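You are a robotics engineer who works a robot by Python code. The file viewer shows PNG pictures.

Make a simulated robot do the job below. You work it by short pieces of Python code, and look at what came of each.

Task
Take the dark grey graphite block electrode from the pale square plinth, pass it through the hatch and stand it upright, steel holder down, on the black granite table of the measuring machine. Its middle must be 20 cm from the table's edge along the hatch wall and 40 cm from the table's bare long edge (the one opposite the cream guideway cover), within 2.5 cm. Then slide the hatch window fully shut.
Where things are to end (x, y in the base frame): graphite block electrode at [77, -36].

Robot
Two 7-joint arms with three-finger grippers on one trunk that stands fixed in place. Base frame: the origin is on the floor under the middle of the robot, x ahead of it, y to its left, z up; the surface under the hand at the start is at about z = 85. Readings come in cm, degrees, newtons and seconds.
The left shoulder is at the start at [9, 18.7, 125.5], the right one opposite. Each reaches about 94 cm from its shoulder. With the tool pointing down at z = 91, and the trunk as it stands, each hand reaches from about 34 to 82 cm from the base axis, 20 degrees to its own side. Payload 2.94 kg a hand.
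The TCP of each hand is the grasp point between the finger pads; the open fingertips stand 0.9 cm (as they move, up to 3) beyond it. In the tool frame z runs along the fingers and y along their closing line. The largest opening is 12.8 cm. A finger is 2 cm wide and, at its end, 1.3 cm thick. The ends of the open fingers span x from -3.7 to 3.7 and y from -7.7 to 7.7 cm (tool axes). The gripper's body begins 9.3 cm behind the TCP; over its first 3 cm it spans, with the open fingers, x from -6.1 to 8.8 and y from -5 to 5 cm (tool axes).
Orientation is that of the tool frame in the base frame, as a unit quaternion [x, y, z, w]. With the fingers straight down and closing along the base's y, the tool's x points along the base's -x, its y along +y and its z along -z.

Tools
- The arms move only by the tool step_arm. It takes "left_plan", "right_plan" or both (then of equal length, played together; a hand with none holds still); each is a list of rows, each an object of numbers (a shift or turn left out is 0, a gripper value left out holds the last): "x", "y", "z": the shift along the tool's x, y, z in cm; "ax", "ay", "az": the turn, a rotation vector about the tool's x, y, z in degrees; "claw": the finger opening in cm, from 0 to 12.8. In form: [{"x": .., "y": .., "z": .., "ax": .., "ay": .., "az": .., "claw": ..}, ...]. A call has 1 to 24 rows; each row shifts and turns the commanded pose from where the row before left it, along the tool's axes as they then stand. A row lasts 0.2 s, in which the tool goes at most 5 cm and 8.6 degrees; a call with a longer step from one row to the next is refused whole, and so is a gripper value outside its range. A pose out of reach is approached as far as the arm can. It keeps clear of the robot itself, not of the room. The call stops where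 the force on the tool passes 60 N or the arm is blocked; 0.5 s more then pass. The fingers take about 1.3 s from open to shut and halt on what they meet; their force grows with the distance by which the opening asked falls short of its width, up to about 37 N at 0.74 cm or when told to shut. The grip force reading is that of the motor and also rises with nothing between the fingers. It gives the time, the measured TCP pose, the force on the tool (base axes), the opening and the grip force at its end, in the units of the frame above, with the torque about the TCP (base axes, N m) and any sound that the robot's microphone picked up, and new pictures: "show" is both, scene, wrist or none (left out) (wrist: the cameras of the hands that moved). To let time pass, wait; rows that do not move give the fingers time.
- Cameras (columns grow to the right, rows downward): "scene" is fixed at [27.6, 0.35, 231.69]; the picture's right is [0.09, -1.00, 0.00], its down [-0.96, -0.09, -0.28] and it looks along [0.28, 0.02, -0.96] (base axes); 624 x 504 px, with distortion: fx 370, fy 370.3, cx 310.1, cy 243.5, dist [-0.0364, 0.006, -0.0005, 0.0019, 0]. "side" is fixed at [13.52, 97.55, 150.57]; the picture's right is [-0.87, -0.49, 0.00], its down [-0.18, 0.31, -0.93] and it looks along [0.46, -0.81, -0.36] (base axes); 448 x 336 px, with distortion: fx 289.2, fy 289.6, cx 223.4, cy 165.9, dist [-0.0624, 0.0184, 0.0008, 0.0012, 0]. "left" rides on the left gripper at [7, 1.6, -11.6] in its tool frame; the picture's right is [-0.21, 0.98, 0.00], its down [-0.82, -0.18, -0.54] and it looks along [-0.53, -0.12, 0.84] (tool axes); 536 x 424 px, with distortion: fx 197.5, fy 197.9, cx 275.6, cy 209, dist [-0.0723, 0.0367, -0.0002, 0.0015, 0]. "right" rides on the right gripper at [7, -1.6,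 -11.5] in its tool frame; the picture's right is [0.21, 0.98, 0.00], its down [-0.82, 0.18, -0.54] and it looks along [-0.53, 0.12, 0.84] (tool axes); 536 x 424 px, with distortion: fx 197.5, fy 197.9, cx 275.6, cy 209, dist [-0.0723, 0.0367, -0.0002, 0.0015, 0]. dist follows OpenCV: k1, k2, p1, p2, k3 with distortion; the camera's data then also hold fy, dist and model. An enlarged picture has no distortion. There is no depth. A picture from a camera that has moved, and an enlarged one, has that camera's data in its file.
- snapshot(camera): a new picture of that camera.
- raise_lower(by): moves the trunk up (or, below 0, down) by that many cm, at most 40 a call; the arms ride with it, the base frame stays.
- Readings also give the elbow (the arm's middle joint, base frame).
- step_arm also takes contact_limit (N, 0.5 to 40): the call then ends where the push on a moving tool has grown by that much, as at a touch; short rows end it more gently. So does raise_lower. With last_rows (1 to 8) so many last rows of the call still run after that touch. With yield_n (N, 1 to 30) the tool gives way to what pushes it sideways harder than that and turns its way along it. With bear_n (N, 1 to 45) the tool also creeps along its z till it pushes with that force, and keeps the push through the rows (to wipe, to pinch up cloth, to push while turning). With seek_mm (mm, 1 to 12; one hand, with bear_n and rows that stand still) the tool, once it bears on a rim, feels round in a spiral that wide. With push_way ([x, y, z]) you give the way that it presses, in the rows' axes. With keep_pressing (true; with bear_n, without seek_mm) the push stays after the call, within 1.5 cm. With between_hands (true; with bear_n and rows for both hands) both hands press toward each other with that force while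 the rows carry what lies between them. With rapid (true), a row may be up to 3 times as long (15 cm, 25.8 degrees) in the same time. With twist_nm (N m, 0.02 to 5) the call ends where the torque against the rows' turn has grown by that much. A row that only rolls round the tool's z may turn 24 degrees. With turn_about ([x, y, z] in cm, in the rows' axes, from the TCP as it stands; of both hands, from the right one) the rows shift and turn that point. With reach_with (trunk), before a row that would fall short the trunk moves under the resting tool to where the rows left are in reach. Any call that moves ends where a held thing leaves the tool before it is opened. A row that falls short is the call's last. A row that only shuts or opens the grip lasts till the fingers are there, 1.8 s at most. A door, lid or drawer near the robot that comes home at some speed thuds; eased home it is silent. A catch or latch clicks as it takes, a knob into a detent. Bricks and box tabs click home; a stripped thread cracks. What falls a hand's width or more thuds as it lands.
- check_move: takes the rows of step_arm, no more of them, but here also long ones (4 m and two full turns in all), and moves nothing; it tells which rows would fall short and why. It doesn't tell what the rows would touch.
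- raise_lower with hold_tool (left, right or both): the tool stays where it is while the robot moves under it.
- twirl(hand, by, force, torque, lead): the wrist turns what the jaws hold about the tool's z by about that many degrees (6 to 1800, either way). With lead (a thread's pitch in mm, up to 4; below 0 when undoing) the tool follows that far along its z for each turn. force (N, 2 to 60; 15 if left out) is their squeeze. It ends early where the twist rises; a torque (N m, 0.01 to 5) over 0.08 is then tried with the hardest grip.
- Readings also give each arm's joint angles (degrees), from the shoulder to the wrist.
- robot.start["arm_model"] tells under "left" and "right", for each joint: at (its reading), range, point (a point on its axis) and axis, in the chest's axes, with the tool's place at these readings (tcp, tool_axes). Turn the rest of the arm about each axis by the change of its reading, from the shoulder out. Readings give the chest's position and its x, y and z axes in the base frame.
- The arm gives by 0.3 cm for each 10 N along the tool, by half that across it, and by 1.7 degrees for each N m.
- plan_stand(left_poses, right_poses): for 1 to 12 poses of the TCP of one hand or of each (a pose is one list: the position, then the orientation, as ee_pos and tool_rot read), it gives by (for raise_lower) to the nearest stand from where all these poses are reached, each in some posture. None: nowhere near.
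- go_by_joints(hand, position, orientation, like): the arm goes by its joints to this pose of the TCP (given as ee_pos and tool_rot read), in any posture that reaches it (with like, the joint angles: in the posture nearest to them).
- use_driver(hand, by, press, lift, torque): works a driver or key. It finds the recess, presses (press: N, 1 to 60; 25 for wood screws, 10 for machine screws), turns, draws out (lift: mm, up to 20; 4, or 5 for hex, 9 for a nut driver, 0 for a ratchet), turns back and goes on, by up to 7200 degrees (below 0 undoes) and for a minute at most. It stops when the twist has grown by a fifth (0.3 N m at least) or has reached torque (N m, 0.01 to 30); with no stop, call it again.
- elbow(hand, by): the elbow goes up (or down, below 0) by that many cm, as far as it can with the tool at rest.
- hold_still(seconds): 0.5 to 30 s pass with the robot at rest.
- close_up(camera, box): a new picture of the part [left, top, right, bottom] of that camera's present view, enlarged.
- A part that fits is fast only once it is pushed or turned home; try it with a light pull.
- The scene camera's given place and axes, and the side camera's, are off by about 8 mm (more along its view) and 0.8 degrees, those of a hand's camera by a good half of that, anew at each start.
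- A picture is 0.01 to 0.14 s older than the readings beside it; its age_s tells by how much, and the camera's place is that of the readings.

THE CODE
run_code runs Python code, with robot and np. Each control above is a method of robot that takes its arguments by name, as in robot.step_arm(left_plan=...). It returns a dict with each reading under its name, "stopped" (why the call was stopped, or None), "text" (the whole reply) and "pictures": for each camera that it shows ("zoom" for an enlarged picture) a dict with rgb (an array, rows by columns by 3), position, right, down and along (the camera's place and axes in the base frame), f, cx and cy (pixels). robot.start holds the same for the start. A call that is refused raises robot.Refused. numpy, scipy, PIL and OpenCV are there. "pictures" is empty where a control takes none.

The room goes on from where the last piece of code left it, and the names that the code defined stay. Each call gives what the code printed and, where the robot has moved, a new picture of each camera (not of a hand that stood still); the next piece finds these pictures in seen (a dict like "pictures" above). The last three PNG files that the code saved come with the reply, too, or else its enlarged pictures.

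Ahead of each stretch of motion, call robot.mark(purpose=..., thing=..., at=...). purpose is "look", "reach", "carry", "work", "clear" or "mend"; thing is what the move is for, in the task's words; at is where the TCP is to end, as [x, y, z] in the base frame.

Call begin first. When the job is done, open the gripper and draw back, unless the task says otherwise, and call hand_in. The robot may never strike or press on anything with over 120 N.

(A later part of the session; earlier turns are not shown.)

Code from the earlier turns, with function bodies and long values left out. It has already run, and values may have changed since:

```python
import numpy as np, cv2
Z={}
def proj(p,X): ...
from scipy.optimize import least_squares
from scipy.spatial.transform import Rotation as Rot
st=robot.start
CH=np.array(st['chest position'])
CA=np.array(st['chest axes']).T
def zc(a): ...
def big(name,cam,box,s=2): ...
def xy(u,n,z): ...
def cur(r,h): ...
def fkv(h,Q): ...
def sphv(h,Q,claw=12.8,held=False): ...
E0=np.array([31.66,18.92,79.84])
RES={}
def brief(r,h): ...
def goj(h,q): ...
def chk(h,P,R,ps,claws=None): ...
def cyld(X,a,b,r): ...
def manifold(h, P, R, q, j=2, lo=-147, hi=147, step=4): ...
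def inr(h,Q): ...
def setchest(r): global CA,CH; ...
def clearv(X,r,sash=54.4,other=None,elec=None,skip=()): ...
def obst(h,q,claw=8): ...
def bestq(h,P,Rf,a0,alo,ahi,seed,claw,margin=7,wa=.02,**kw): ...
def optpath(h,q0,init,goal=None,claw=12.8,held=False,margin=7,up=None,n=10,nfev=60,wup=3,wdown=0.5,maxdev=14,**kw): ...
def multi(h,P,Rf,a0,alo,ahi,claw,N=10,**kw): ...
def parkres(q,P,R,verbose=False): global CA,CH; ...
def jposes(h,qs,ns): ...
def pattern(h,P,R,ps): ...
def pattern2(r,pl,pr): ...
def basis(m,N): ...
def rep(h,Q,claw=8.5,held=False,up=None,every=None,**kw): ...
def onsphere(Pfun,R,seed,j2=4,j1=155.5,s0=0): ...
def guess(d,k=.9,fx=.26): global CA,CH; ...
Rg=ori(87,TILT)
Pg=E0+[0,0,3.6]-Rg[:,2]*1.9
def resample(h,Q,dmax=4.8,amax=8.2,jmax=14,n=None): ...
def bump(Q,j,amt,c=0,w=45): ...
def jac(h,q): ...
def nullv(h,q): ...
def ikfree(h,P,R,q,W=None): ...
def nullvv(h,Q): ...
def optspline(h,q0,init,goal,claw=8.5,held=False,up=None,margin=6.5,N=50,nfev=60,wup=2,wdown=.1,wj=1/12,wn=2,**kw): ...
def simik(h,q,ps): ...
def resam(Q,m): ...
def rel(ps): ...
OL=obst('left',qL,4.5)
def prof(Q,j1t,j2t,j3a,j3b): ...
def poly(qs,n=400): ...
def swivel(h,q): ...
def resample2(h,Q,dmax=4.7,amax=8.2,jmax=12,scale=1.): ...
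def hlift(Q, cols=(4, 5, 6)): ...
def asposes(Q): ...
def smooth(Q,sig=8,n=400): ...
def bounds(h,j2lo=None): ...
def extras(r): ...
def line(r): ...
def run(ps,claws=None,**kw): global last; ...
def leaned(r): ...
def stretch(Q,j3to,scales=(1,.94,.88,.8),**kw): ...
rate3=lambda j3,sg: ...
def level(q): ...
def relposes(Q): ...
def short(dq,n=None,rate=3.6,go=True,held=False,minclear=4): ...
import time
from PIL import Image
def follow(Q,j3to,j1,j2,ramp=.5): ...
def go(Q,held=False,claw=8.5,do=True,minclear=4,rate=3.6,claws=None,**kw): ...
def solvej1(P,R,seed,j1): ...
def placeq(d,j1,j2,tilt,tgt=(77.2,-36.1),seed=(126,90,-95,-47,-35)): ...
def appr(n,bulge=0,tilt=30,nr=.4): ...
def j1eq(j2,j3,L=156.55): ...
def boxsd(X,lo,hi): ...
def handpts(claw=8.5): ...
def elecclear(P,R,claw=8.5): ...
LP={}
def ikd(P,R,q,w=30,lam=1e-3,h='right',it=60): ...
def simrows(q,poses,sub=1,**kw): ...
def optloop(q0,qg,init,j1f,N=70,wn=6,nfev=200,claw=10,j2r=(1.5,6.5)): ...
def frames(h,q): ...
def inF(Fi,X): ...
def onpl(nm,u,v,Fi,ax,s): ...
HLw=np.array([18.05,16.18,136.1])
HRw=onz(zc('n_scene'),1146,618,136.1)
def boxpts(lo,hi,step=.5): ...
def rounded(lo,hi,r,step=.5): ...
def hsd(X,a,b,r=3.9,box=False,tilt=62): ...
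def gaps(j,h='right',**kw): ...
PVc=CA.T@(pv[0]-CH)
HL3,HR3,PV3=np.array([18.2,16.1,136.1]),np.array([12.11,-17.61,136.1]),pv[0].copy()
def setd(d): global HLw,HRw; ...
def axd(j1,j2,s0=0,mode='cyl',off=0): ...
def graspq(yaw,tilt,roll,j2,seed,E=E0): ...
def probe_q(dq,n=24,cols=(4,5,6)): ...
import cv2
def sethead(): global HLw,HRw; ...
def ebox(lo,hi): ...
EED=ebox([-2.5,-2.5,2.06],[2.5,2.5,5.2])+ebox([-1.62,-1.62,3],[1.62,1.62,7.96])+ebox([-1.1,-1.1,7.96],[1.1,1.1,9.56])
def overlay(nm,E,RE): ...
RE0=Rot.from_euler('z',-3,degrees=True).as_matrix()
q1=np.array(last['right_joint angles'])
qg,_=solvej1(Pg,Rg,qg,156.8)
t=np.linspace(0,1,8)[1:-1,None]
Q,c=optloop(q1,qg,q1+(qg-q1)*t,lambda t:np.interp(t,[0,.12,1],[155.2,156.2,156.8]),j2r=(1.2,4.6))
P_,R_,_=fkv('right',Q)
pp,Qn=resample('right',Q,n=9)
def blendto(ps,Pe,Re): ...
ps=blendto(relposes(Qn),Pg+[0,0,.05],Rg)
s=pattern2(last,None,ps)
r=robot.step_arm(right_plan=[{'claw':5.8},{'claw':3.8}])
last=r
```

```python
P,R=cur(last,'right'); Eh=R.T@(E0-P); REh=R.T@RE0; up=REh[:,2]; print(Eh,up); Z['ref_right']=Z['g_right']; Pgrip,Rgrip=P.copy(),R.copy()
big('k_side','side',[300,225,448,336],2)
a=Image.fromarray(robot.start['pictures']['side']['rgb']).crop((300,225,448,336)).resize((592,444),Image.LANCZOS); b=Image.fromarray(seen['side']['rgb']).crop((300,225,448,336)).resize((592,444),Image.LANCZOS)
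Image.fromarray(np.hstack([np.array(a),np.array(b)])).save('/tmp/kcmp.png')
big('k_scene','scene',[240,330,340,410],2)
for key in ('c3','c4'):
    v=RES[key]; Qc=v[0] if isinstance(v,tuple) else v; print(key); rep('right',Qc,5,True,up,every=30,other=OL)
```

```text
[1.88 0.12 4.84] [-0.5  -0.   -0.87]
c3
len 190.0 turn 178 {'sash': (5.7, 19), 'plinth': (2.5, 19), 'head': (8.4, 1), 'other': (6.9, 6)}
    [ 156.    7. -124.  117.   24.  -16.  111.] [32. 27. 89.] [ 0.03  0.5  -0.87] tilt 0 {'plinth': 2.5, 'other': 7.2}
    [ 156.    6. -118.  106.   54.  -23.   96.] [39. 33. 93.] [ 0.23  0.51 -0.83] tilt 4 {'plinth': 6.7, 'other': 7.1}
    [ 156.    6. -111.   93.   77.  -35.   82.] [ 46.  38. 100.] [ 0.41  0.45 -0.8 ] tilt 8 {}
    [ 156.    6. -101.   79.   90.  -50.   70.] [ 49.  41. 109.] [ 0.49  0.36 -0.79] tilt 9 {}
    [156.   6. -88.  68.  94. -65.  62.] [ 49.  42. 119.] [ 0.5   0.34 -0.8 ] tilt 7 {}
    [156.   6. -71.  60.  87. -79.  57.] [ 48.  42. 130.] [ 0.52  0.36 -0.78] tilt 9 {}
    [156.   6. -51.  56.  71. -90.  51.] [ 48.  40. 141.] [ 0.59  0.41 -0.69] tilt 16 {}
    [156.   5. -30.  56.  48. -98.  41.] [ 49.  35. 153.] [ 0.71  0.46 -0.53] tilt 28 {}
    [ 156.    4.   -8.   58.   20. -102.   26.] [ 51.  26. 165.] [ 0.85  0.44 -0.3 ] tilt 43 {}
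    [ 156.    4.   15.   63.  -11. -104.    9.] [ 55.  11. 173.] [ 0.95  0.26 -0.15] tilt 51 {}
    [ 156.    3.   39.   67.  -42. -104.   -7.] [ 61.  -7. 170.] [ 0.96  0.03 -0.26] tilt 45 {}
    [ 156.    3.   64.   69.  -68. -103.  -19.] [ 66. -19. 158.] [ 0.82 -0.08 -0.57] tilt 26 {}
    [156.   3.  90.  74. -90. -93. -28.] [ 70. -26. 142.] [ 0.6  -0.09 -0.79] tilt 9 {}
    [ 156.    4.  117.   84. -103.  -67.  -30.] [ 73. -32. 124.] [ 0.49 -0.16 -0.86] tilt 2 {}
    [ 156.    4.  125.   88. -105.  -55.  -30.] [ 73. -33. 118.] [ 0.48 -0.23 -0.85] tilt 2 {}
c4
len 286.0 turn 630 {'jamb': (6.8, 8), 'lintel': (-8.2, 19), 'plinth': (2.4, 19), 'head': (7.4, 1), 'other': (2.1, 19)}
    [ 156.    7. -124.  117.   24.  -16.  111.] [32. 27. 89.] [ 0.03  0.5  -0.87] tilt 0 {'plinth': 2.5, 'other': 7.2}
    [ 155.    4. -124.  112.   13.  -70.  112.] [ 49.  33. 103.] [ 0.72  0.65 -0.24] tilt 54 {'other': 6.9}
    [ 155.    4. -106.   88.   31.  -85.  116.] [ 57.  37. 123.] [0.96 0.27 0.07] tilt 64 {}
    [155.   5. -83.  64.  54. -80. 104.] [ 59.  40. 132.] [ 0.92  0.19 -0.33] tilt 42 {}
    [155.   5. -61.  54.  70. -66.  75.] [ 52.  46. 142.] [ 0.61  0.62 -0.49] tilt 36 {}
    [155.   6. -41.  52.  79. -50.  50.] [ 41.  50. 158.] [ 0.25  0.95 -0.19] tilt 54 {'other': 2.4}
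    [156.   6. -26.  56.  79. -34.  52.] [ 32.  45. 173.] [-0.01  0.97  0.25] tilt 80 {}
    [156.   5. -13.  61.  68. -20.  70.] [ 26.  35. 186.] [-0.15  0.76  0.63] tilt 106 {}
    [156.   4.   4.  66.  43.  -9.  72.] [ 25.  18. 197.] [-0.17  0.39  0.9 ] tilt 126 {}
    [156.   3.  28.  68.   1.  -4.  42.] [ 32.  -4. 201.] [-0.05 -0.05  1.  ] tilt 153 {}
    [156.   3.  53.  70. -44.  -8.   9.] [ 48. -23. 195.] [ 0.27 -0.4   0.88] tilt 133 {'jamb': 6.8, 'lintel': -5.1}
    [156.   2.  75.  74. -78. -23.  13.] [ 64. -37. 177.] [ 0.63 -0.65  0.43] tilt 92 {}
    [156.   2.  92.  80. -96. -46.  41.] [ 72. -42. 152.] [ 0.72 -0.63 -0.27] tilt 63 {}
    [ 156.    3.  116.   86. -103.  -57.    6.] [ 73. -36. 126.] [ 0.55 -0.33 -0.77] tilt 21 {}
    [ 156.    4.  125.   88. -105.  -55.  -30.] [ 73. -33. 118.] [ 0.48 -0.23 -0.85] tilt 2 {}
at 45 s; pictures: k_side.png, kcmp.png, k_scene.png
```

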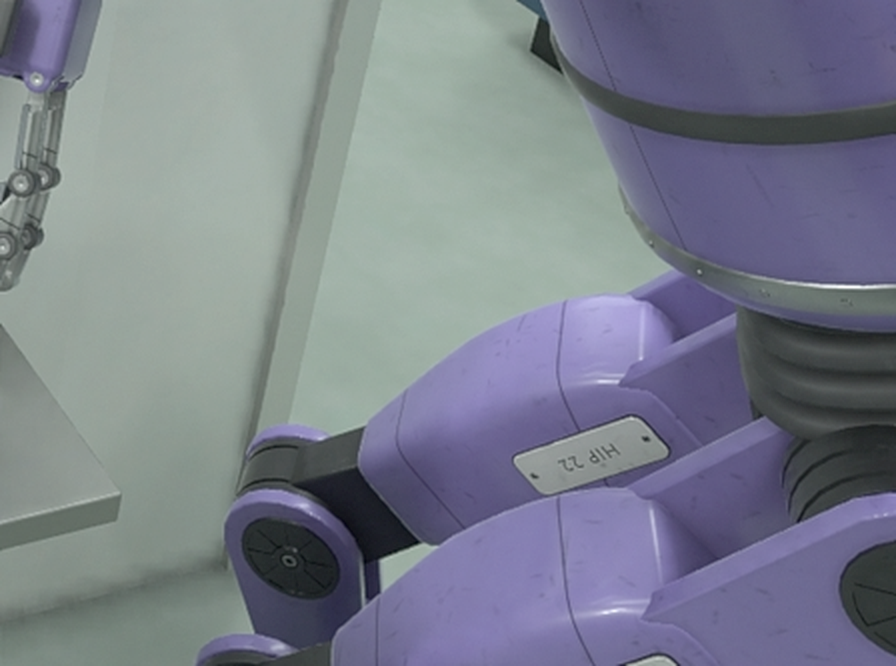

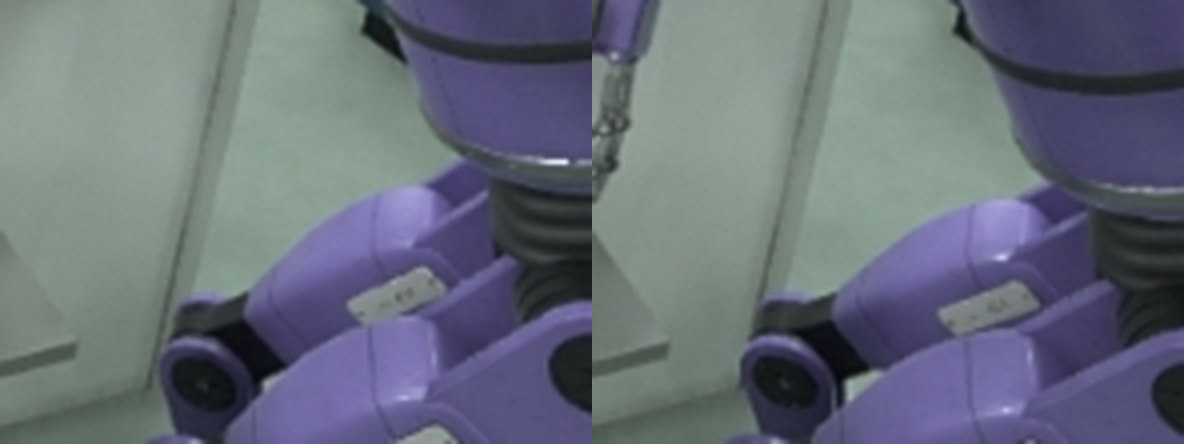

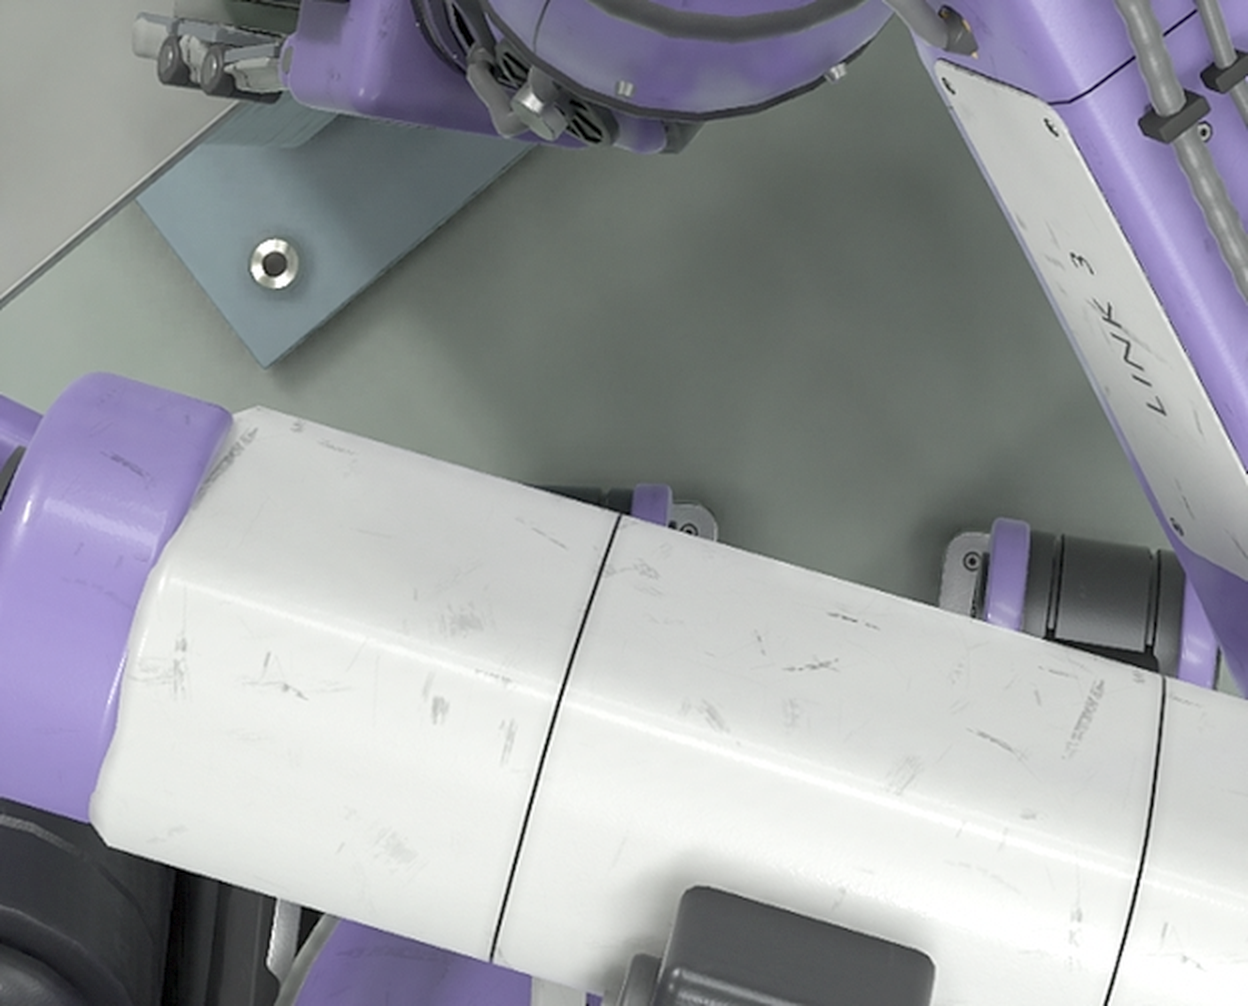

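```python
TG=np.array([77.2,-36.1,84.78]); OL=obst('left',np.array(last['left_joint angles']),5)
EP=np.array([[1.5*np.cos(a),1.5*np.sin(a),0] for a in np.arange(8)*np.pi/4]+[[x,y,2.06] for x in(-2.5,2.5) for y in(-2.5,2.5)])
EPh=np.vstack([Eh+EP@REh.T,[[3.7,3.2,3],[-3.7,3.2,3],[0,-3.2,3]]])
def optcarry(q0,init,j1f,N=90,wn=5,nfev=120,lift=True,zend=21.5,tp=1.0):
    m=len(init); B0=basis(m+1,1000); t=np.linspace(0,1,N)**tp; B=B0[(t*999).astype(int)]
    def C(x): return np.vstack([q0,x.reshape(m,7)])
    def f(x):
        Q=B@C(x); X,r,P,R=sphv('right',Q,5,True); D=clearv(X,r,other=OL,skip=('head','lintel','plinth','table'))
        res=[np.maximum(7-v.min(1),0)*1.5 for v in D.values()]
        ds=np.linalg.norm(np.diff(P,axis=0),axis=1); s=np.r_[0,np.cumsum(ds)]
        if lift:
            low=(P[:,2:]+R[:,2]@EPh.T).min(1)-E0[2]; res.append(np.maximum(np.minimum(s*.55,5)-low,0)*6)
        j2hi=np.interp(Q[:,2],[-125,-90,60,100],[6,3,3,26])
        res+=[(Q[:,0]-j1f(s))*1.2,np.maximum(Q[:,1]-j2hi,0),np.maximum(1.8-Q[:,1],0),np.maximum(-103-Q[:,5],0),np.maximum(np.abs(Q[:,2])-140,0),np.maximum(Q[:,3]-137,0),np.maximum(50-Q[:,3],0),np.maximum(np.abs(Q[:,6])-158,0)]
        res+=[(np.diff(Q,axis=0)/12).ravel(),(np.diff(P,axis=0)/5).ravel(),(np.diff(R,axis=0)*4).ravel(),(np.diff(P,2,axis=0)/1.5).ravel(),(np.diff(Q,2,axis=0)/6).ravel()]
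        res.append((nullvv('right',(Q[1:]+Q[:-1])/2)*np.diff(Q,axis=0)).sum(1)*wn)
        res.append((((R@up)-[0,0,1])*1.2).ravel())
        res+=[(P[-1]+R[-1]@Eh-TG-[0,0,zend])*5,(R[-1]@up-[0,0,1])*150]
        return np.concatenate(res)
    s=least_squares(f,np.array(init).ravel(),max_nfev=nfev,x_scale=20); return basis(m+1,600)@C(s.x),s.cost
q1=np.array(last['right_joint angles']); v=RES['c3']; c3=v[0] if isinstance(v,tuple) else v
CAND={}
t0=time.time()
for nm,pre in {'loop':LP['a'][::-1][[50,100,160,220,280]],'str':np.linspace(q1,c3[40],7)[1:-1]}.items():
    init=np.vstack([pre,c3[np.linspace(50,399,11).astype(int)]]); init[:,0]=156.5
    Q,c=optcarry(q1,init,lambda s:np.interp(s,[0,4,20],[155.1,155.9,156.6])); CAND[nm]=Q
    print(nm,c,time.time()-t0); rep('right',Q,5,True,up,every=30,other=OL)
```

```text
loop 140.2634679090818 24.952335357666016
len 294.0 turn 609 {'jamb': (7.9, 2), 'lintel': (-8.3, 19), 'plinth': (-1.6, 19), 'head': (5.7, 1), 'other': (6.6, 7)}
    [ 155.    5. -137.  128.  -14.  -28.  145.] [32. 18. 85.] [ 0.03  0.5  -0.86] tilt 0 {'plinth': -1.6}
    [ 156.    6. -135.  127.  -19.  -39.  141.] [34. 23. 89.] [ 0.12  0.68 -0.72] tilt 16 {'plinth': 3.0}
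    [ 156.    6. -134.  125.  -18.  -57.  137.] [38. 28. 96.] [ 0.28  0.84 -0.46] tilt 36 {}
    [ 157.    6. -129.  120.   -9.  -79.  133.] [ 45.  32. 107.] [ 0.55  0.83 -0.05] tilt 61 {}
    [ 157.    5. -117.  104.   11.  -96.  128.] [ 53.  33. 121.] [0.83 0.45 0.32] tilt 79 {'other': 7.0}
    [ 157.    3.  -94.   79.   38. -103.  119.] [ 56.  33. 132.] [ 1.   -0.06  0.07] tilt 65 {'head': 5.7, 'other': 7.1}
    [ 157.    2.  -70.   61.   63. -103.  107.] [ 52.  35. 133.] [ 0.83 -0.04 -0.56] tilt 29 {'head': 7.3}
    [ 157.    2.  -55.   58.   78. -102.   92.] [ 43.  38. 134.] [ 0.53  0.19 -0.82] tilt 12 {}
    [157.   3. -44.  55.  87. -98.  68.] [ 38.  40. 139.] [ 0.27  0.41 -0.87] tilt 15 {}
    [157.   3. -33.  50.  95. -95.  41.] [ 33.  40. 145.] [-0.    0.59 -0.81] tilt 20 {'other': 7.1}
    [157.   3. -24.  52.  99. -87.  17.] [ 28.  41. 153.] [-0.19  0.76 -0.63] tilt 25 {'other': 6.9}
    [157.   3. -21.  60.  88. -63.   2.] [ 24.  45. 163.] [-0.16  0.96 -0.22] tilt 47 {}
    [157.   3. -20.  60.  67. -34.   6.] [ 26.  44. 177.] [-0.05  0.94  0.34] tilt 81 {}
    [157.   3.  -7.  53.  38. -15.  15.] [ 34.  32. 191.] [0.06 0.64 0.76] tilt 111 {}
    [157.   2.  28.  50.  -1. -10.   9.] [ 48.   9. 198.] [0.28 0.2  0.94] tilt 130 {}
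    [157.   2.  70.  50. -41.  -6.  -2.] [ 69. -13. 188.] [ 0.61 -0.21  0.77] tilt 114 {'lintel': 2.8}
    [157.   3. 107.  55. -68.  -1. -16.] [ 84. -25. 166.] [ 0.81 -0.42  0.41] tilt 87 {}
    [157.   7. 131.  65. -78.  -1. -26.] [ 89. -31. 144.] [ 0.87 -0.49  0.  ] tilt 62 {}
    [157.   9. 137.  76. -90. -15. -28.] [ 87. -34. 128.] [ 0.83 -0.41 -0.37] tilt 39 {}
    [ 157.   13.  138.   81. -102.  -33.  -34.] [ 81. -35. 119.] [ 0.68 -0.27 -0.69] tilt 17 {}
    [ 155.   20.  141.   80. -110.  -46.  -48.] [ 76. -36. 111.] [ 0.5  -0.09 -0.86] tilt 0 {}
str 140.26279935052588 55.01084613800049
len 294.0 turn 609 {'jamb': (7.9, 2), 'lintel': (-8.0, 19), 'plinth': (-1.6, 19), 'head': (5.7, 1), 'other': (6.7, 7)}
    [ 155.    5. -137.  128.  -14.  -28.  145.] [32. 18. 85.] [ 0.03  0.5  -0.86] tilt 0 {'plinth': -1.6}
    [ 156.    6. -135.  126.  -18.  -39.  141.] [34. 23. 89.] [ 0.12  0.67 -0.73] tilt 15 {'plinth': 2.9}
    [ 156.    6. -134.  125.  -19.  -56.  137.] [38. 28. 96.] [ 0.27  0.84 -0.48] tilt 35 {}
    [ 157.    6. -129.  120.  -10.  -78.  133.] [ 45.  32. 107.] [ 0.53  0.84 -0.07] tilt 60 {}
    [ 157.    5. -118.  105.   10.  -95.  128.] [ 53.  33. 121.] [0.82 0.47 0.31] tilt 79 {'other': 7.0}
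    [ 157.    3.  -94.   80.   37. -102.  119.] [ 56.  33. 132.] [ 0.99 -0.05  0.09] tilt 66 {'head': 5.7, 'other': 7.2}
    [ 157.    2.  -70.   61.   62. -103.  108.] [ 52.  35. 133.] [ 0.84 -0.04 -0.55] tilt 29 {'head': 7.3}
    [ 157.    2.  -55.   58.   78. -102.   92.] [ 43.  38. 134.] [ 0.54  0.18 -0.82] tilt 12 {}
    [157.   3. -44.  55.  87. -98.  68.] [ 38.  40. 139.] [ 0.27  0.41 -0.87] tilt 15 {}
    [157.   3. -33.  50.  95. -95.  41.] [ 33.  40. 145.] [-0.    0.59 -0.81] tilt 20 {'other': 7.1}
    [157.   3. -24.  52.  98. -87.  17.] [ 28.  41. 153.] [-0.19  0.76 -0.63] tilt 25 {'other': 6.9}
    [157.   3. -21.  60.  88. -63.   2.] [ 24.  45. 163.] [-0.15  0.96 -0.22] tilt 48 {}
    [157.   3. -19.  60.  67. -34.   6.] [ 26.  44. 177.] [-0.05  0.94  0.34] tilt 81 {}
    [157.   3.  -6.  53.  37. -15.  15.] [ 34.  32. 191.] [0.06 0.64 0.77] tilt 111 {}
    [157.   2.  28.  50.  -1. -10.   9.] [ 48.   9. 198.] [0.28 0.2  0.94] tilt 130 {}
    [157.   2.  70.  50. -41.  -6.  -3.] [ 69. -13. 188.] [ 0.61 -0.21  0.76] tilt 114 {'lintel': 3.1}
    [157.   3. 107.  55. -68.  -1. -16.] [ 84. -25. 166.] [ 0.81 -0.42  0.4 ] tilt 87 {}
    [157.   7. 131.  65. -79.  -1. -26.] [ 89. -31. 143.] [ 0.87 -0.49 -0.  ] tilt 62 {}
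    [157.   9. 137.  76. -90. -15. -28.] [ 87. -34. 128.] [ 0.83 -0.41 -0.37] tilt 39 {}
    [ 157.   13.  138.   81. -102.  -33.  -34.] [ 81. -35. 119.] [ 0.67 -0.27 -0.69] tilt 17 {}
    [ 155.   20.  141.   80. -110.  -46.  -47.] [ 76. -36. 111.] [ 0.5  -0.09 -0.86] tilt 0 {}
at 45 s; pictures: none, as the robot has not moved
```

```python
def drift(Q):
    n=nullvv('right',(Q[1:]+Q[:-1])/2); return np.r_[0,np.cumsum(-n[:,0]*(n*np.diff(Q,axis=0)).sum(1))]
print('c3 drift',drift(c3)[::30].round(1)); print('pre',drift(np.linspace(q1,c3[0],50))[-1])
def endq(yaw,seed,z=21.5,j1=156):
    R=Rot.from_euler('z',yaw-87,degrees=True).as_matrix()@Rgrip; return solvej1(TG+[0,0,z]-R@Eh,R,seed,j1)
for z in (21.5,35):
  for sd in ([156,15,135,80,-95,-47,-35],[156,15,135,80,80,47,140]):
    for yaw in (-90,-60,-30,0,30):
        qq,c=endq(yaw,sd,z); print(z,yaw,qq.round(0),round(c,2),nullvv('right',qq[None])[0].round(2))
```

```text
c3 drift [ 0.   7.2 14.8 18.5 23.4 30.4 38.  44.4 48.  47.3 41.6 32.3 20.7  7.3]
pre 9.68578322446004
21.5 -90 [ 156.   34.  180.   62. -208.  -63.   96.] 8.52 [-0.   -0.31 -0.55  0.    0.68  0.16 -0.33]
21.5 -60 [ 156.   27.  165.   66. -184.  -47.   56.] 0.0 [-0.07 -0.27 -0.45  0.    0.73  0.02 -0.42]
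21.5 -30 [ 156.   18.  145.   78. -129.  -39.  -13.] 0.0 [-0.18 -0.28 -0.44  0.01  0.7  -0.28 -0.37]
21.5 0 [ 156.   25.  144.   79. -112.  -47.  -59.] 0.0 [-0.22 -0.32 -0.49  0.01  0.64 -0.4  -0.22]
21.5 30 [ 156.   43.  160.   67. -131.  -55.  -79.] 0.0 [-0.12 -0.32 -0.49  0.01  0.69 -0.27 -0.29]
21.5 -90 [156.  34. 180.  62. -28.  63. 276.] 8.53 [ 0.    0.31  0.55 -0.   -0.68  0.16  0.33]
21.5 -60 [156.  27. 165.  66.  -4.  47. 236.] 0.0 [ 0.07  0.27  0.45 -0.   -0.73  0.02  0.42]
21.5 -30 [156.  18. 145.  78.  51.  39. 167.] 0.0 [ 0.18  0.28  0.44 -0.01 -0.7  -0.28  0.37]
21.5 0 [156.  25. 144.  79.  68.  47. 122.] 0.0 [ 0.22  0.32  0.49 -0.01 -0.64 -0.4   0.22]
21.5 30 [156.  43. 160.  67.  49.  55. 101.] 0.0 [ 0.12  0.32  0.49 -0.01 -0.69 -0.27  0.29]
35 -90 [ 156.   34.  180.   41. -206.  -83.   86.] 4.12 [ 0.   -0.23 -0.65  0.    0.68  0.11 -0.23]
35 -60 [ 156.   19.  139.   53. -155.  -67.   38.] 0.0 [-0.17 -0.21 -0.58  0.01  0.69 -0.13 -0.3 ]
35 -30 [ 156.   15.  125.   67. -121.  -62.  -12.] 0.0 [-0.27 -0.2  -0.57  0.01  0.63 -0.32 -0.22]
35 0 [ 156.   21.  124.   67. -108.  -70.  -50.] 0.0 [-0.29 -0.21 -0.58  0.01  0.61 -0.39 -0.13]
35 30 [ 156.   35.  136.   53. -115.  -79.  -73.] 0.0 [-0.21 -0.23 -0.59  0.01  0.67 -0.31 -0.15]
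35 -90 [156.  34. 180.  41. -26.  83. 266.] 4.13 [ 0.    0.23  0.65 -0.   -0.68  0.11  0.23]
35 -60 [156.  19. 139.  53.  25.  67. 218.] 0.0 [ 0.17  0.21  0.58 -0.01 -0.69 -0.13  0.3 ]
35 -30 [156.  15. 125.  67.  59.  62. 168.] 0.0 [ 0.27  0.2   0.57 -0.01 -0.63 -0.32  0.22]
35 0 [156.  21. 124.  67.  72.  70. 130.] 0.0 [ 0.29  0.21  0.58 -0.01 -0.61 -0.39  0.13]
35 30 [156.  35. 136.  53.  65.  79. 107.] 0.0 [ 0.21  0.23  0.59 -0.01 -0.67 -0.3   0.15]
at 45 s; pictures: none, as the robot has not moved
```

```python
def optcarry(q0,init,j1f,N=80,wn=5,nfev=80,lift=True,zend=21.5,wup=1.2,endw=1,j3hi=140):
    m=len(init); B=basis(m+1,N)
    def C(x): return np.vstack([q0,x.reshape(m,7)])
    def f(x):
        Q=B@C(x); X,r,P,R=sphv('right',Q,5,True); D=clearv(X,r,other=OL,skip=('head','plinth','table')); D['lintel']=D['lintel']+7
        res=[np.maximum(7-v.min(1),0)*1.5 for v in D.values()]
        ds=np.linalg.norm(np.diff(P,axis=0),axis=1); s=np.r_[0,np.cumsum(ds)]
        if lift:
            low=(P[:,2:]+R[:,2]@EPh.T).min(1)-E0[2]; res.append(np.maximum(np.minimum(s*.55,5)-low,0)*6)
        j2hi=np.interp(Q[:,2],[-125,-90,60,100],[6,3,3,26])
        res+=[(Q[:,0]-j1f(s))*1.2,np.maximum(Q[:,1]-j2hi,0),np.maximum(1.8-Q[:,1],0),np.maximum(np.abs(Q[:,5])-103,0),np.maximum(-Q[:,2]-140,0),np.maximum(Q[:,2]-j3hi,0),np.maximum(Q[:,3]-137,0),np.maximum(50-Q[:,3],0),np.maximum(np.abs(Q[:,6])-156,0),np.maximum(np.abs(Q[:,4])-150,0)]
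        res+=[(np.diff(Q,axis=0)/12).ravel(),(np.diff(P,axis=0)/5).ravel(),(np.diff(R,axis=0)*4).ravel(),(np.diff(P,2,axis=0)/1.5).ravel(),(np.diff(Q,2,axis=0)/6).ravel()]
        res.append((nullvv('right',(Q[1:]+Q[:-1])/2)*np.diff(Q,axis=0)).sum(1)*wn)
        res.append((((R@up)-[0,0,1])*wup).ravel())
        res+=[(P[-1]+R[-1]@Eh-TG-[0,0,zend])*5*endw,(R[-1]@up-[0,0,1])*150*endw]
        return np.concatenate(res)
    s=least_squares(f,np.array(init).ravel(),max_nfev=nfev,x_scale=20); return basis(m+1,600)@C(s.x),s.cost
def poly2(pts,m):
    pts=np.array(pts,float); s=np.r_[0,np.cumsum(np.linalg.norm(np.diff(pts,axis=0),axis=1))]
    return np.stack([np.interp(np.linspace(0,s[-1],m+1)[1:],s,pts[:,j]) for j in range(7)],1)
qE=[156,18,124,67,66,66,143]
inits={'rev':[q1,[156,3,-130,126,0,-72,132],[156,3,-110,90,0,-50,100],[156,3,-62,58,15,-81,119],[156,3,-33,66,32,-60,121],[156,3,20,70,45,0,125],[156,3,70,70,55,60,130],qE],
'early':[q1,[156,4,-122,110,0,-10,140],[156,3,-105,85,-30,30,140],[156,3,-70,60,-50,70,140],[156,3,0,60,-20,90,130],[156,3,70,70,40,90,130],qE],
'early2':[q1,[156,4,-122,110,40,-15,140],[156,3,-105,85,90,10,140],[156,3,-60,60,140,50,140],[156,3,0,60,140,90,140],[156,3,70,70,100,90,140],qE]}
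for nm,pts in inits.items():
    Q,c=optcarry(q1,poly2(pts,14),lambda s:np.interp(s,[0,4,20],[155.1,155.9,156.6]),zend=33); CAND[nm]=Q
    print(nm,c,np.abs(drift(Q)).max()); rep('right',Q,5,True,up,every=40,other=OL)
```

```text
rev 196.12065280657882 0.2687733824569609
len 308.0 turn 553 {'jamb': (6.8, 19), 'lintel': (-8.0, 19), 'plinth': (-1.6, 19), 'head': (3.8, 1), 'other': (6.5, 19)}
    [ 155.    5. -137.  128.  -14.  -28.  145.] [32. 18. 85.] [ 0.03  0.5  -0.86] tilt 0 {'plinth': -1.6}
    [ 156.    3. -132.  125.  -23.  -52.  134.] [32. 29. 93.] [ 0.12  0.83 -0.54] tilt 31 {'plinth': 7.5}
    [ 157.    2. -125.  111.  -20.  -57.  135.] [ 38.  40. 103.] [ 0.24  0.94 -0.22] tilt 51 {'other': 7.0}
    [ 157.    2. -114.   95.  -13.  -60.  139.] [ 43.  49. 119.] [0.4  0.91 0.12] tilt 68 {'other': 7.0}
    [157.   2. -99.  82.  -2. -69. 145.] [ 47.  50. 136.] [0.61 0.68 0.4 ] tilt 84 {'head': 6.0}
    [157.   3. -84.  72.  10. -81. 149.] [ 52.  44. 147.] [0.85 0.34 0.41] tilt 92 {'head': 5.9, 'other': 6.8}
    [157.   3. -66.  72.  30. -99. 149.] [ 50.  38. 146.] [ 0.99  0.16 -0.02] tilt 77 {'head': 4.4}
    [ 157.    3.  -44.   81.   49. -102.  148.] [ 36.  40. 146.] [ 0.78  0.49 -0.38] tilt 64 {'head': 4.3}
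    [157.   3. -30.  87.  50. -82. 142.] [ 23.  42. 156.] [ 0.42  0.89 -0.17] tilt 79 {'head': 6.5}
    [157.   3. -23.  85.  37. -53. 137.] [ 16.  41. 172.] [0.07 0.94 0.34] tilt 102 {}
    [157.   3. -11.  80.  23. -27. 137.] [ 13.  29. 187.] [-0.18  0.65  0.74] tilt 120 {}
    [157.   2.   6.  72.  11.  -6. 135.] [ 17.  14. 197.] [-0.27  0.26  0.93] tilt 131 {}
    [157.   2.  45.  62.  27.  23. 146.] [ 42. -19. 195.] [ 0.   -0.56  0.83] tilt 124 {'jamb': 6.8, 'lintel': -6.3}
    [157.   3.  82.  64.  46.  47. 145.] [ 65. -40. 165.] [ 0.43 -0.9  -0.04] tilt 70 {}
    [157.   8. 104.  72.  56.  59. 134.] [ 70. -43. 140.] [ 0.44 -0.63 -0.64] tilt 38 {}
    [156.  21. 127.  69.  73.  68. 125.] [ 76. -36. 123.] [ 0.5   0.02 -0.86] tilt 0 {'jamb': 7.0}
early 363.414707182221 0.7628593741647268
len 307.0 turn 444 {'jamb': (5.8, 19), 'lintel': (-4.4, 19), 'plinth': (-1.6, 19), 'head': (5.8, 1), 'other': (1.3, 19)}
    [ 155.    5. -137.  128.  -14.  -28.  145.] [32. 18. 85.] [ 0.03  0.5  -0.86] tilt 0 {'plinth': -1.6}
    [ 157.    6. -120.  108.  -42.  -22.  136.] [30. 39. 99.] [-0.12  0.81 -0.57] tilt 32 {'other': 7.1}
    [ 156.    4. -105.   90.  -49.    5.  137.] [ 30.  48. 107.] [-0.14  0.76 -0.63] tilt 33 {'head': 6.3, 'other': 7.0}
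    [157.   4. -96.  80. -49.  27. 129.] [ 31.  49. 111.] [-0.1   0.64 -0.76] tilt 29 {'head': 6.0, 'other': 6.9}
    [157.   2. -95.  69. -48.  40. 121.] [ 36.  49. 114.] [-0.01  0.59 -0.81] tilt 31 {}
    [156.   2. -92.  56. -45.  46. 122.] [ 42.  51. 120.] [ 0.03  0.63 -0.77] tilt 29 {}
    [156.   8. -70.  46. -24.  65. 128.] [ 33.  47. 141.] [-0.44  0.73 -0.52] tilt 29 {'other': 2.1}
    [156.   4. -42.  56.   0.  54. 133.] [ 10.  39. 164.] [-0.88  0.45  0.12] tilt 67 {}
    [157.   1. -27.  74.   9.  39. 133.] [ -4.  28. 171.] [-0.93  0.17  0.33] tilt 79 {}
    [157.   3. -18.  83.  10.  42. 130.] [ -7.  15. 174.] [-0.96 -0.05  0.29] tilt 77 {}
    [157.   2.  -1.  78.  15.  46. 125.] [ -0.   2. 183.] [-0.83 -0.33  0.44] tilt 88 {}
    [157.   3.   7.  63.  15.  49. 120.] [ 13.   0. 190.] [-0.71 -0.34  0.62] tilt 103 {}
    [156.   0.  31.  56.  31.  49. 116.] [ 34. -14. 193.] [-0.21 -0.69  0.69] tilt 118 {'jamb': 7.4, 'lintel': 3.0}
    [156.   6.  64.  59.  54.  53. 114.] [ 59. -37. 175.] [ 0.36 -0.92  0.12] tilt 91 {'jamb': 6.8}
    [157.  18.  90.  61.  70.  65. 113.] [ 69. -49. 150.] [ 0.56 -0.62 -0.56] tilt 46 {'jamb': 6.9}
    [151.  21. 118.  68.  84.  79. 113.] [ 76. -36. 123.] [ 0.5   0.12 -0.86] tilt 1 {'jamb': 6.8}
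early2 447.0946686263488 1.2116961975219245
len 331.0 turn 587 {'jamb': (6.0, 19), 'lintel': (-5.7, 19), 'plinth': (-1.6, 19), 'other': (-3.0, 19)}
    [ 155.    5. -137.  128.  -14.  -28.  145.] [32. 18. 85.] [ 0.03  0.5  -0.86] tilt 0 {'plinth': -1.6}
    [ 156.    2. -130.  122.   13.  -54.  154.] [42. 25. 92.] [ 0.52  0.59 -0.62] tilt 22 {'plinth': 5.7, 'other': 7.3}
    [ 157.    2. -123.  108.   39.  -33.  156.] [42. 31. 91.] [ 0.41  0.49 -0.77] tilt 17 {'plinth': 5.1, 'other': 6.8}
    [ 157.    2. -127.   99.   54.  -15.  154.] [44. 33. 90.] [ 0.26  0.47 -0.85] tilt 25 {'plinth': 3.8}
    [ 156.    3. -125.   80.   46.   -6.  146.] [ 53.  43. 103.] [ 0.32  0.7  -0.64] tilt 32 {}
    [156.   7. -81.  51.  30.   7. 129.] [ 45.  56. 150.] [0.06 0.99 0.13] tilt 72 {'other': -1.4}
    [157.   2. -17.  56.  39.  17. 112.] [ 21.  30. 190.] [-0.38  0.36  0.85] tilt 121 {}
    [157.   1.   0.  71.  46.  13. 110.] [ 13.  13. 195.] [-0.44  0.05  0.9 ] tilt 124 {}
    [157.   4.  -2.  76.  47.  11. 113.] [  9.  11. 193.] [-0.52  0.08  0.85] tilt 119 {}
    [157.   3.  11.  69.  46.  25. 108.] [ 19.  -2. 197.] [-0.36 -0.29  0.89] tilt 125 {}
    [156.   0.  37.  63.  58.  44. 107.] [ 42. -20. 191.] [ 0.16 -0.76  0.63] tilt 117 {'jamb': 6.6, 'lintel': -4.9}
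    [157.   5.  74.  72.  96.  48. 133.] [ 68. -38. 168.] [ 0.78 -0.63  0.03] tilt 64 {}
    [157.   3.  86.  82.  98.  56. 153.] [ 70. -40. 155.] [ 0.82 -0.51 -0.26] tilt 45 {'jamb': 7.3}
    [156.   3.  84.  83.  73.  77. 156.] [ 62. -40. 145.] [ 0.5  -0.54 -0.68] tilt 18 {'jamb': 7.0}
    [157.  14.  91.  68.  57.  99. 142.] [ 58. -41. 140.] [ 0.11 -0.33 -0.94] tilt 22 {'jamb': 7.0}
    [151.  21. 118.  68.  84.  79. 113.] [ 76. -36. 123.] [ 0.5   0.11 -0.86] tilt 1 {'jamb': 6.8}
at 45 s; pictures: none, as the robot has not moved
```

```python
def handcam(P,qt):
    R=Rot.from_quat(qt).as_matrix(); c=dict(Z['0_right']); R0=Rot.from_quat(st['right_tool_rot']).as_matrix(); M=R@R0.T
    c['position']=np.array(P)+M@(np.array(c['position'])-st['right_ee_pos'])
    for k_ in('right','down','along'): c[k_]=M@np.array(c[k_])
    return c
c=handcam([56.4,38.9,155.69],[0.174,0.607,0.366,0.684])
a=np.array(Image.open('/tmp/now_right.png')).copy()
def pl3(a,c,pts,col,s=2,txt=None):
    uv=[proj(c,p)*s for p in pts if (p-c['position'])@c['along']>0.45*np.linalg.norm(p-c['position'])]
    if len(uv)>1:
        cv2.polylines(a,[np.array(uv).astype(np.int32)],False,col,1,cv2.LINE_AA)
        ins=[p for p in uv if 0<p[0]<a.shape[1] and 10<p[1]<a.shape[0]]
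        if txt and ins: cv2.putText(a,txt,tuple(ins[len(ins)//4].astype(int).tolist()),0,.5,col,1)
for z in (86,170,180,190,200,210,220,230): pl3(a,c,[np.array(xy(u,44,z)) for u in np.linspace(0,250,120)],(255,0,0),txt=str(z))
for u in (54.45,60,110,130,150,170): pl3(a,c,[np.array(xy(u,44,z)) for z in np.linspace(86,260,120)],(0,0,255),txt='u%d'%u)
Image.fromarray(a).save('/tmp/lint.png')
```

```text
at 45 s; pictures: lint.png
```

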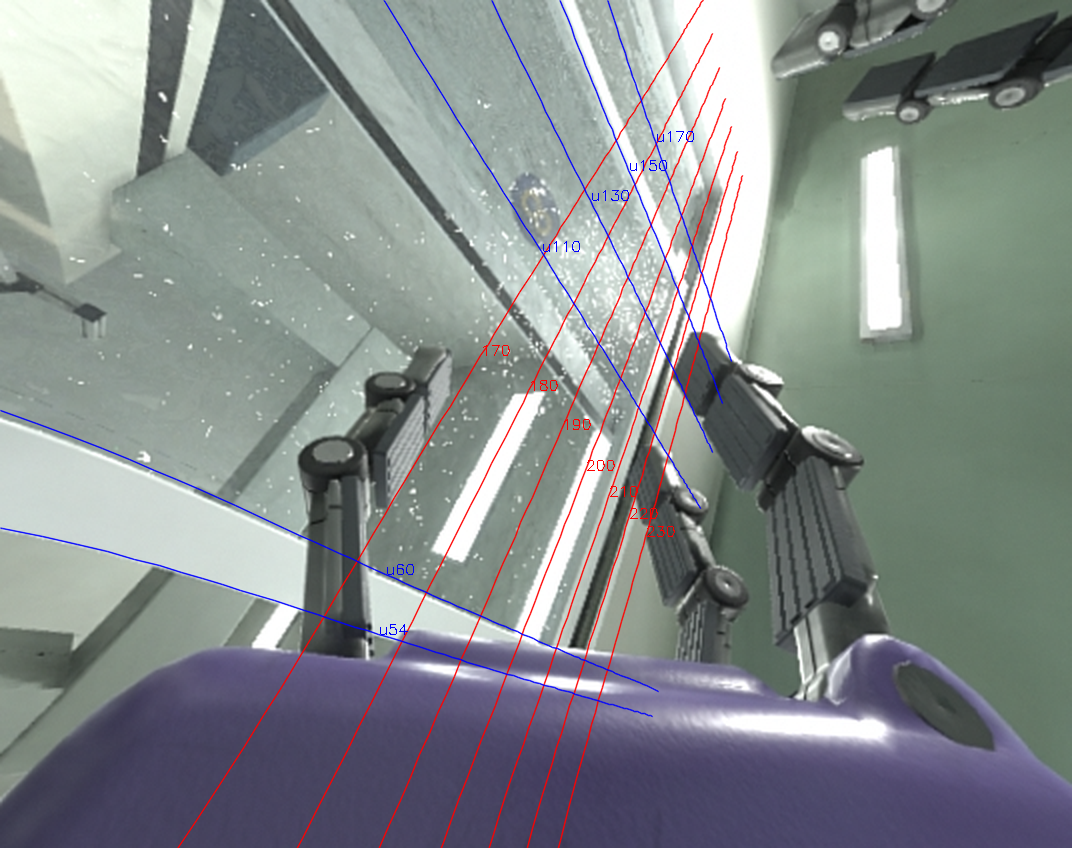

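```python
Image.fromarray(robot.start['pictures']['side']['rgb']).resize((1344,1008),Image.LANCZOS).save('/tmp/s0.png')
big('c_side','side',[60,0,260,150],3); big('c_scene','scene',[384,0,624,200],2)
```

```text
at 45 s; pictures: s0.png, c_side.png, c_scene.png
```

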